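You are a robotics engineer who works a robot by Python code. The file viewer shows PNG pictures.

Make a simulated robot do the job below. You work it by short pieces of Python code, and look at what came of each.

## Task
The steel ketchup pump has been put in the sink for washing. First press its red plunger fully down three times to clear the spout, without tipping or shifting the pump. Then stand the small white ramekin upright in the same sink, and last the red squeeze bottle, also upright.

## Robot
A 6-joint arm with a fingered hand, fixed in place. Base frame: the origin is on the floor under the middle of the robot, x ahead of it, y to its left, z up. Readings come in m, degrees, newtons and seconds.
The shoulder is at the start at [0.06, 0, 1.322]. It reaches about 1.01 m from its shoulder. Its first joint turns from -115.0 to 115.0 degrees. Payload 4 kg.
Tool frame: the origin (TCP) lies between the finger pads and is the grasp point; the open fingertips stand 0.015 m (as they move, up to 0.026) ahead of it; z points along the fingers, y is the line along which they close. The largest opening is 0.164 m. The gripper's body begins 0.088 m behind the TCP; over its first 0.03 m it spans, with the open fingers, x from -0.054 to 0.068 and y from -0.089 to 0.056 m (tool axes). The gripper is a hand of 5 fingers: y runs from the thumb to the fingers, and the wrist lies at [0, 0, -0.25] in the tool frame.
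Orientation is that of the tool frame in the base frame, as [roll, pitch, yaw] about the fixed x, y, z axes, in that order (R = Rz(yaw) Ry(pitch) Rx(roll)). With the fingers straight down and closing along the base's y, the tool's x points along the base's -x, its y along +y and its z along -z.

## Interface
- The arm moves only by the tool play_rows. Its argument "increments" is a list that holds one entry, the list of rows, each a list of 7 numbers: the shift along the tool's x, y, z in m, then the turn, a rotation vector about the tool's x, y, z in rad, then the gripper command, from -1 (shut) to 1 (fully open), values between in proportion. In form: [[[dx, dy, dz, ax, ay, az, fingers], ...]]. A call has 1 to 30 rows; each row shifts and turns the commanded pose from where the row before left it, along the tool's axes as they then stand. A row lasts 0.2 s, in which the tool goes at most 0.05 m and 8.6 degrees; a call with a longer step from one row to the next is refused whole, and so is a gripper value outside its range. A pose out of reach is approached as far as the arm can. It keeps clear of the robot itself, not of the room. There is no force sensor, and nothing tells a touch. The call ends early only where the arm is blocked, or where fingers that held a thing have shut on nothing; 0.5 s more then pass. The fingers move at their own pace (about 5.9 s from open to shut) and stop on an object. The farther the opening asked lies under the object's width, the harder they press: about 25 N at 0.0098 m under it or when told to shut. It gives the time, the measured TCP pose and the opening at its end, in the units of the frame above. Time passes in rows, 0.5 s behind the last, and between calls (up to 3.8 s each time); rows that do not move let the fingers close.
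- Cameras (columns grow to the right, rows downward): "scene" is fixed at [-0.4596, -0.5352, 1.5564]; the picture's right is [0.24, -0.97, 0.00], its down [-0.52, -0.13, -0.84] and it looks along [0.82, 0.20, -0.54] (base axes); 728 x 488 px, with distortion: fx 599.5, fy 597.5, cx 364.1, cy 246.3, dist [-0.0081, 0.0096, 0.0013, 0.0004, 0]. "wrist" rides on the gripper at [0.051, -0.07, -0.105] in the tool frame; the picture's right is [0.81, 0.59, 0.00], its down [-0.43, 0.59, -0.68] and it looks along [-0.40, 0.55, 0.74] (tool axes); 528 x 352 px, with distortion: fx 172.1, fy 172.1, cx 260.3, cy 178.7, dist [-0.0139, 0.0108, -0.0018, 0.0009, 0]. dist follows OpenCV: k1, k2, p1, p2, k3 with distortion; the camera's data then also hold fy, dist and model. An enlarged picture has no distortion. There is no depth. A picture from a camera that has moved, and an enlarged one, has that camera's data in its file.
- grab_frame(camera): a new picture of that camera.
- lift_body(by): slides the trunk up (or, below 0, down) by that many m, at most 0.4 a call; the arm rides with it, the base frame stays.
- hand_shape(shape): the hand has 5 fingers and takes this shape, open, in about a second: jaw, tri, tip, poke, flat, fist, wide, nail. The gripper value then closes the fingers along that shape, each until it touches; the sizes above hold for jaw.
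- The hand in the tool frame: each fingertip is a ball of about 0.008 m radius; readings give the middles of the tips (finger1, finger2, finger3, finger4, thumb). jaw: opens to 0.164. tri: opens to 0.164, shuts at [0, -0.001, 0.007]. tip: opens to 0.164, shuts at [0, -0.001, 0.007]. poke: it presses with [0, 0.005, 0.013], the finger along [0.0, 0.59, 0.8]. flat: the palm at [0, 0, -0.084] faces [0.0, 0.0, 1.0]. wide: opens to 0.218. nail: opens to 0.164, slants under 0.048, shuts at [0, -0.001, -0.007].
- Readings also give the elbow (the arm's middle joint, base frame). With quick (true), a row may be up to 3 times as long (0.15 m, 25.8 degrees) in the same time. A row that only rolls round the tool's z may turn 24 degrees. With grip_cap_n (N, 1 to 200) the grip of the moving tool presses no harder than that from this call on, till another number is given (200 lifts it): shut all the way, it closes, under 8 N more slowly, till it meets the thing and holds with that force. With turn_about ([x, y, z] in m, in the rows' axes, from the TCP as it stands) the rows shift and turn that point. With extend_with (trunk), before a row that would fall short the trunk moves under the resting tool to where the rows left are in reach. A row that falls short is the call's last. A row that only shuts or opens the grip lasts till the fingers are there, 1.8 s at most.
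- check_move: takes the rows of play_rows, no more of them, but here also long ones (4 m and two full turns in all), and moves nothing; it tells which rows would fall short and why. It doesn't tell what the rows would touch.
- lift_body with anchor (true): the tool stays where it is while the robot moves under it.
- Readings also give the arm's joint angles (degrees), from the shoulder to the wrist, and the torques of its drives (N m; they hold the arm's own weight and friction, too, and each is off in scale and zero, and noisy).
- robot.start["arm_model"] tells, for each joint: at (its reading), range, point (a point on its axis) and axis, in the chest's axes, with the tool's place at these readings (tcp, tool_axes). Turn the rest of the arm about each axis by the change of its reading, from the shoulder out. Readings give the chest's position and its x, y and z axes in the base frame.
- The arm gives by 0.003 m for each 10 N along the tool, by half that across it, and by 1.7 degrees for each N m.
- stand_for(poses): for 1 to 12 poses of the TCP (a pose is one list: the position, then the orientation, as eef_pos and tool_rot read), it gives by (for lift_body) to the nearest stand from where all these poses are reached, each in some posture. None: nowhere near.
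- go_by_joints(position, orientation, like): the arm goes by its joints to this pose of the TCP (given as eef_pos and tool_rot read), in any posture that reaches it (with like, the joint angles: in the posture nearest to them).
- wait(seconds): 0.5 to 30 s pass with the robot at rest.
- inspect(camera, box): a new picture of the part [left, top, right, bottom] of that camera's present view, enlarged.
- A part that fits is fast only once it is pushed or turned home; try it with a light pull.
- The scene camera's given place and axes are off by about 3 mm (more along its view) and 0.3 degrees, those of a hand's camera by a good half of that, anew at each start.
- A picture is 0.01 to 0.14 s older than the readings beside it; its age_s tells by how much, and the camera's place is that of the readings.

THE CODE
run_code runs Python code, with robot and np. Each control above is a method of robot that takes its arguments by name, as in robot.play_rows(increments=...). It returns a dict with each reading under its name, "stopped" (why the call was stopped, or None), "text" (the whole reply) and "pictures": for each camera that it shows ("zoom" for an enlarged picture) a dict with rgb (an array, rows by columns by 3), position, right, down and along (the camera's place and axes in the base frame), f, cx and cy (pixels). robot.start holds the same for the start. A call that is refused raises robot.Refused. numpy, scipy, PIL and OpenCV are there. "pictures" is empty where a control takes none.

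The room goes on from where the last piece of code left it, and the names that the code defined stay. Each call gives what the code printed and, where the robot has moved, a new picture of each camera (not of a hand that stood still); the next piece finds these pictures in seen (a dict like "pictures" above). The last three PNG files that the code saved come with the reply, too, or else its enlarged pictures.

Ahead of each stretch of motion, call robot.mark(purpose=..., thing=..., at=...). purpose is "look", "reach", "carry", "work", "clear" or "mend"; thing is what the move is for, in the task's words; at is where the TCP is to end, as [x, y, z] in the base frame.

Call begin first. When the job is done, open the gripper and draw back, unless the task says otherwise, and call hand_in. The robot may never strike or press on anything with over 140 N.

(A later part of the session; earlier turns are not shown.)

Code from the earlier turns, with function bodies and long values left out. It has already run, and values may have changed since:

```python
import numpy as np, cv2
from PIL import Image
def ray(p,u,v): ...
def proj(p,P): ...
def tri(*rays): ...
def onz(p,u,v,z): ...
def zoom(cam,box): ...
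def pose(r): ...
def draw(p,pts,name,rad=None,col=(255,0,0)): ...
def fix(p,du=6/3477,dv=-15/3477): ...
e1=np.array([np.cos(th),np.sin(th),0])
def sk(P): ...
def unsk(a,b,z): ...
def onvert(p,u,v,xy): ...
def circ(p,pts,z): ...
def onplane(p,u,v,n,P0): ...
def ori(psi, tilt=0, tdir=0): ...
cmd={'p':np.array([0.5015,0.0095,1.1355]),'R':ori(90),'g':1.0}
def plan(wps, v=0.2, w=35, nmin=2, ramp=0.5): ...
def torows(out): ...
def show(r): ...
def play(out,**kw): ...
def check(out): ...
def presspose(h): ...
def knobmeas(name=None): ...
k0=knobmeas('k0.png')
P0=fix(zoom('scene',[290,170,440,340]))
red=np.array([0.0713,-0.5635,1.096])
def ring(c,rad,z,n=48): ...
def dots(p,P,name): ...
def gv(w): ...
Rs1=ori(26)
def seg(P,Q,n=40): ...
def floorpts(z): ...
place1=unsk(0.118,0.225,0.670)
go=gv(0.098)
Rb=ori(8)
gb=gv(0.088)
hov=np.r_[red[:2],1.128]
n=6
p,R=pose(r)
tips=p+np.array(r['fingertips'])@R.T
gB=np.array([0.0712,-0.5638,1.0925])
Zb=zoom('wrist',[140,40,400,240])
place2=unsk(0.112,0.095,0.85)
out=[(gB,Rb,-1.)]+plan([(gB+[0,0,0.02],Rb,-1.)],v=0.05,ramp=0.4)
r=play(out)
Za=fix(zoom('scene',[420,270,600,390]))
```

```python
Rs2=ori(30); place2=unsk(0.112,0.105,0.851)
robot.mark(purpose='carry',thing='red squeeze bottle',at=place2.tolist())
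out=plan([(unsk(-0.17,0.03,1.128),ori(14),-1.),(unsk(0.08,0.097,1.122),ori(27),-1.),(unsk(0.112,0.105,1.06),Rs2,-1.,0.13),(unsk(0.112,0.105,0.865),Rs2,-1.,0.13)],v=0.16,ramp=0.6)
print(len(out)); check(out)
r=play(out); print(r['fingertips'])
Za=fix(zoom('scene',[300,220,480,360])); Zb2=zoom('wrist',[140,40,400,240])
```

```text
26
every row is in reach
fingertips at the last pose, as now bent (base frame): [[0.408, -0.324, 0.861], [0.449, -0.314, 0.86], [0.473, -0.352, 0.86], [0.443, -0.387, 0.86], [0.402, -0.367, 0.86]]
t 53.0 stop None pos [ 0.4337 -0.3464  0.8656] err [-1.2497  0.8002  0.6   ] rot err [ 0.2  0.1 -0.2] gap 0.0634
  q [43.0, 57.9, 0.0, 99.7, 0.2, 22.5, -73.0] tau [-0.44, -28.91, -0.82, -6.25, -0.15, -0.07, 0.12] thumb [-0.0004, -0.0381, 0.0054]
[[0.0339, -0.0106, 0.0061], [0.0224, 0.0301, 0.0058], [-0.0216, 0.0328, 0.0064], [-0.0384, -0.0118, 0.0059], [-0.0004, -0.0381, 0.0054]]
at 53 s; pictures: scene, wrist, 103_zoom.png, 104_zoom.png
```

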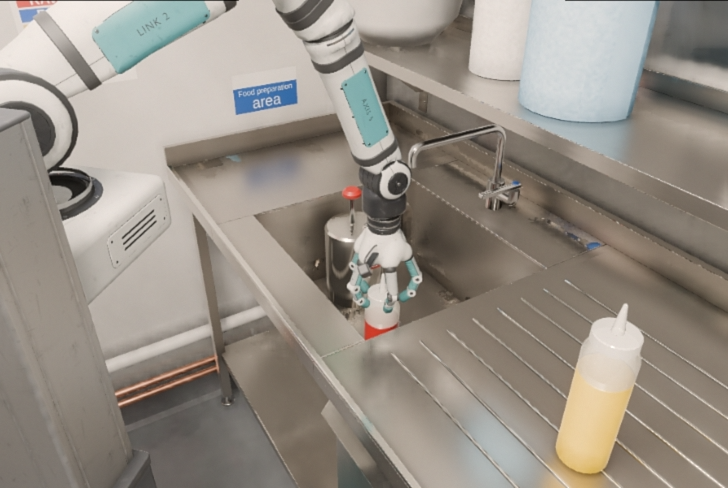

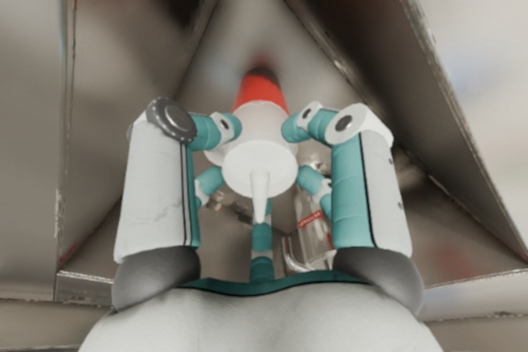

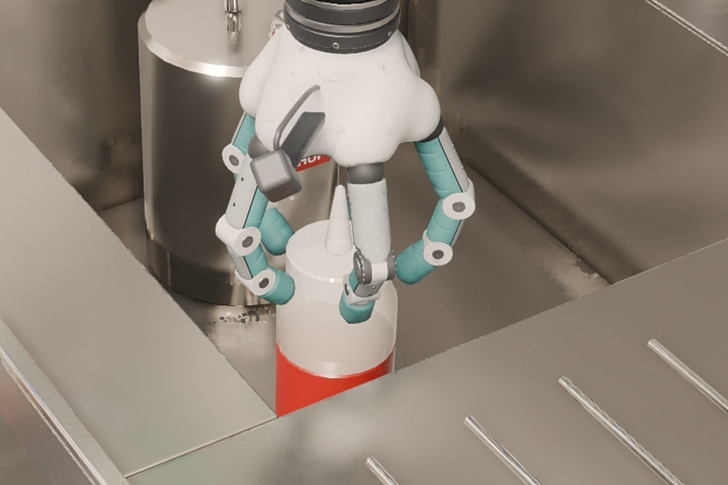

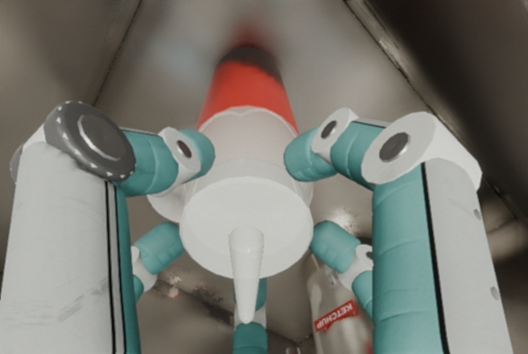

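```python
robot.mark(purpose='carry',thing='red squeeze bottle',at=place2.tolist())
r=play(plan([(place2,Rs2,-1.)],v=0.03,ramp=0.3)); print(r['fingertips'])
Zb2=zoom('wrist',[140,40,400,240])
```

```text
t 54.1 stop None pos [ 0.4336 -0.3479  0.8538] err [-1.3497 -0.6998  2.8   ] rot err [ 0.2  0.1 -0.2] gap 0.0634
  q [43.0, 59.7, 0.0, 98.6, 0.3, 21.8, -73.0] tau [-0.88, -25.8, -0.75, -6.23, -0.18, -0.17, 0.17] thumb [-0.0004, -0.0381, 0.0054]
[[0.0339, -0.0106, 0.0061], [0.0224, 0.0301, 0.0058], [-0.0222, 0.0306, 0.0061], [-0.0384, -0.0118, 0.0059], [-0.0004, -0.0381, 0.0054]]
at 54 s; pictures: scene, wrist, 107_zoom.png
```

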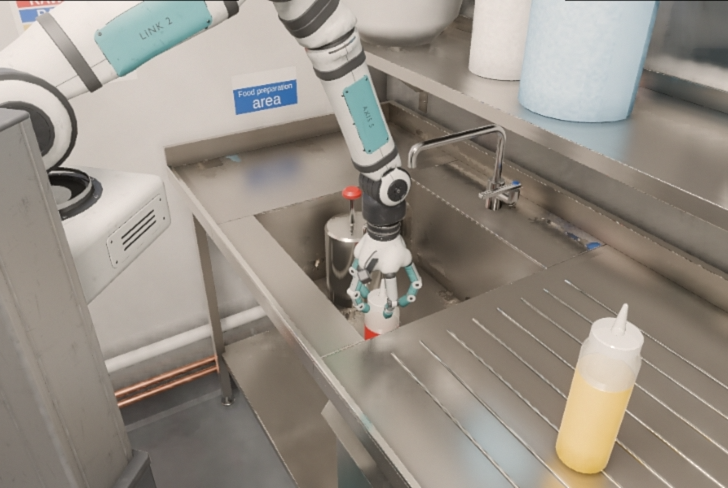

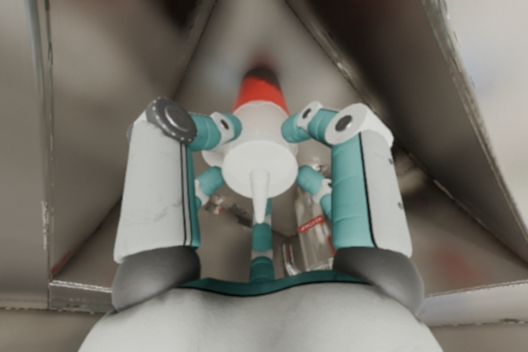

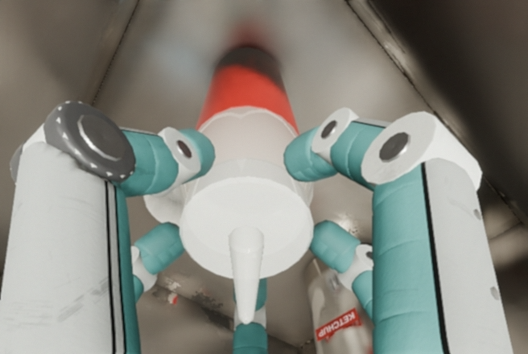

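```python
end=unsk(0.105,0.09,1.06)
robot.mark(purpose='clear',thing='red squeeze bottle',at=end.tolist())
gb=gv(0.088); cmd['g']=gb
out=[(place2,Rs2,gb)]+plan([(unsk(0.112,0.105,0.93),Rs2,gv(0.105),0.11),(end,Rs2,gv(0.135))],v=0.16,ramp=0.4)
r=play(out)
Za=fix(zoom('scene',[290,170,440,340])); Zb2=zoom('wrist',[150,60,390,220])
print('knob',(knobmeas()-k0)*1000)
Image.fromarray(np.vstack([P0['rgb'],Za['rgb']])).save('a.png')
dots(Zb2,np.r_[ring(place1,0.0395,0.684,24),ring(place2,0.0287,0.856,24)],'b.png')
Image.fromarray(Zb2['rgb']).resize((1056,704),Image.LANCZOS).save('c.png')
```

```text
t 57.8 stop None pos [ 0.4189 -0.3412  1.0608] err [-0.5232  0.262   0.8   ] rot err [ 0.1  0.  -0.2] gap 0.1288
  q [43.7, 30.7, 0.0, 110.9, 0.1, 38.5, -73.6] tau [-0.1, -20.78, -0.48, -7.7, -0.16, 0.09, 0.11] thumb [-0.0004, -0.075, 0.0056]
knob [ 1.9892 -7.4253  2.5532]
at 58 s; pictures: scene, wrist, a.png, b.png, c.png
```

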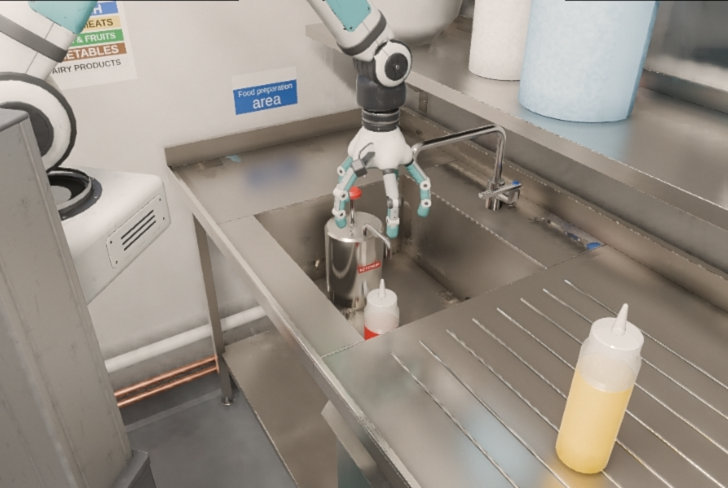

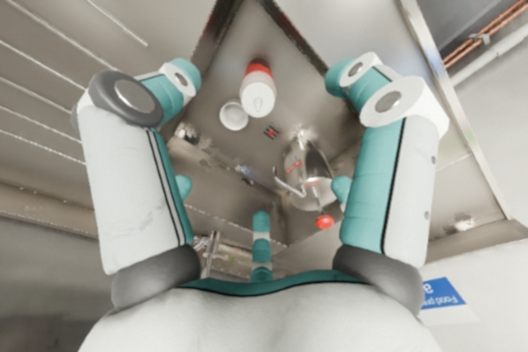

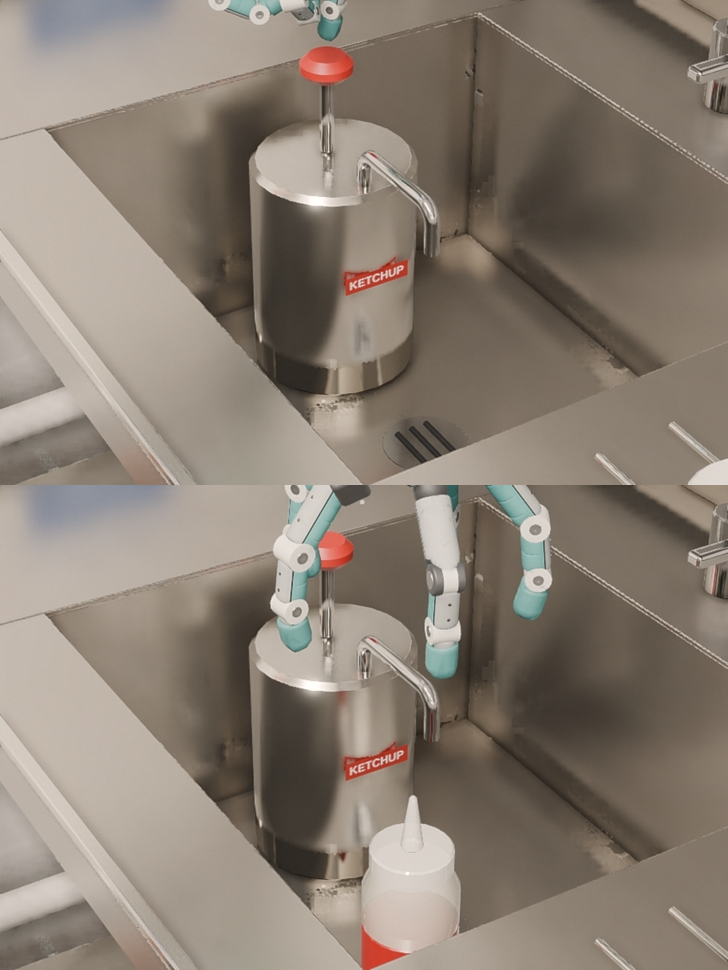

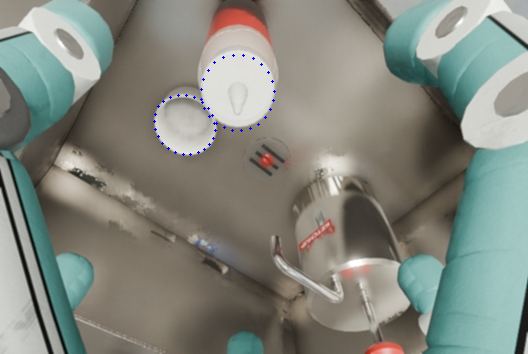

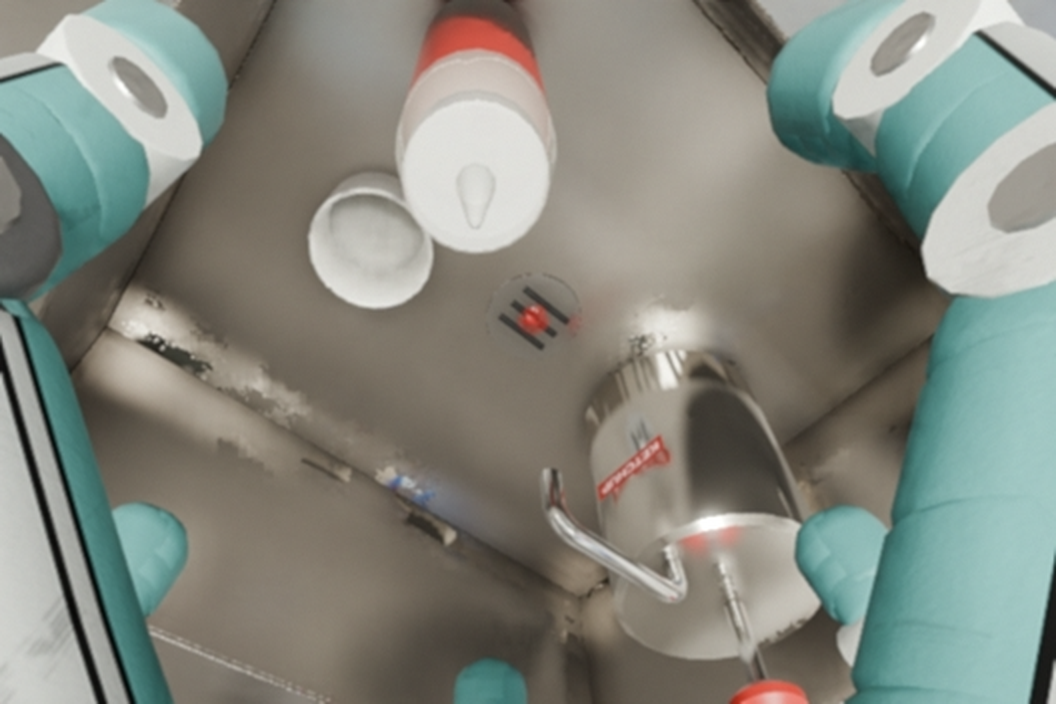

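Request:
hand_in()

```text
Handed in.
```

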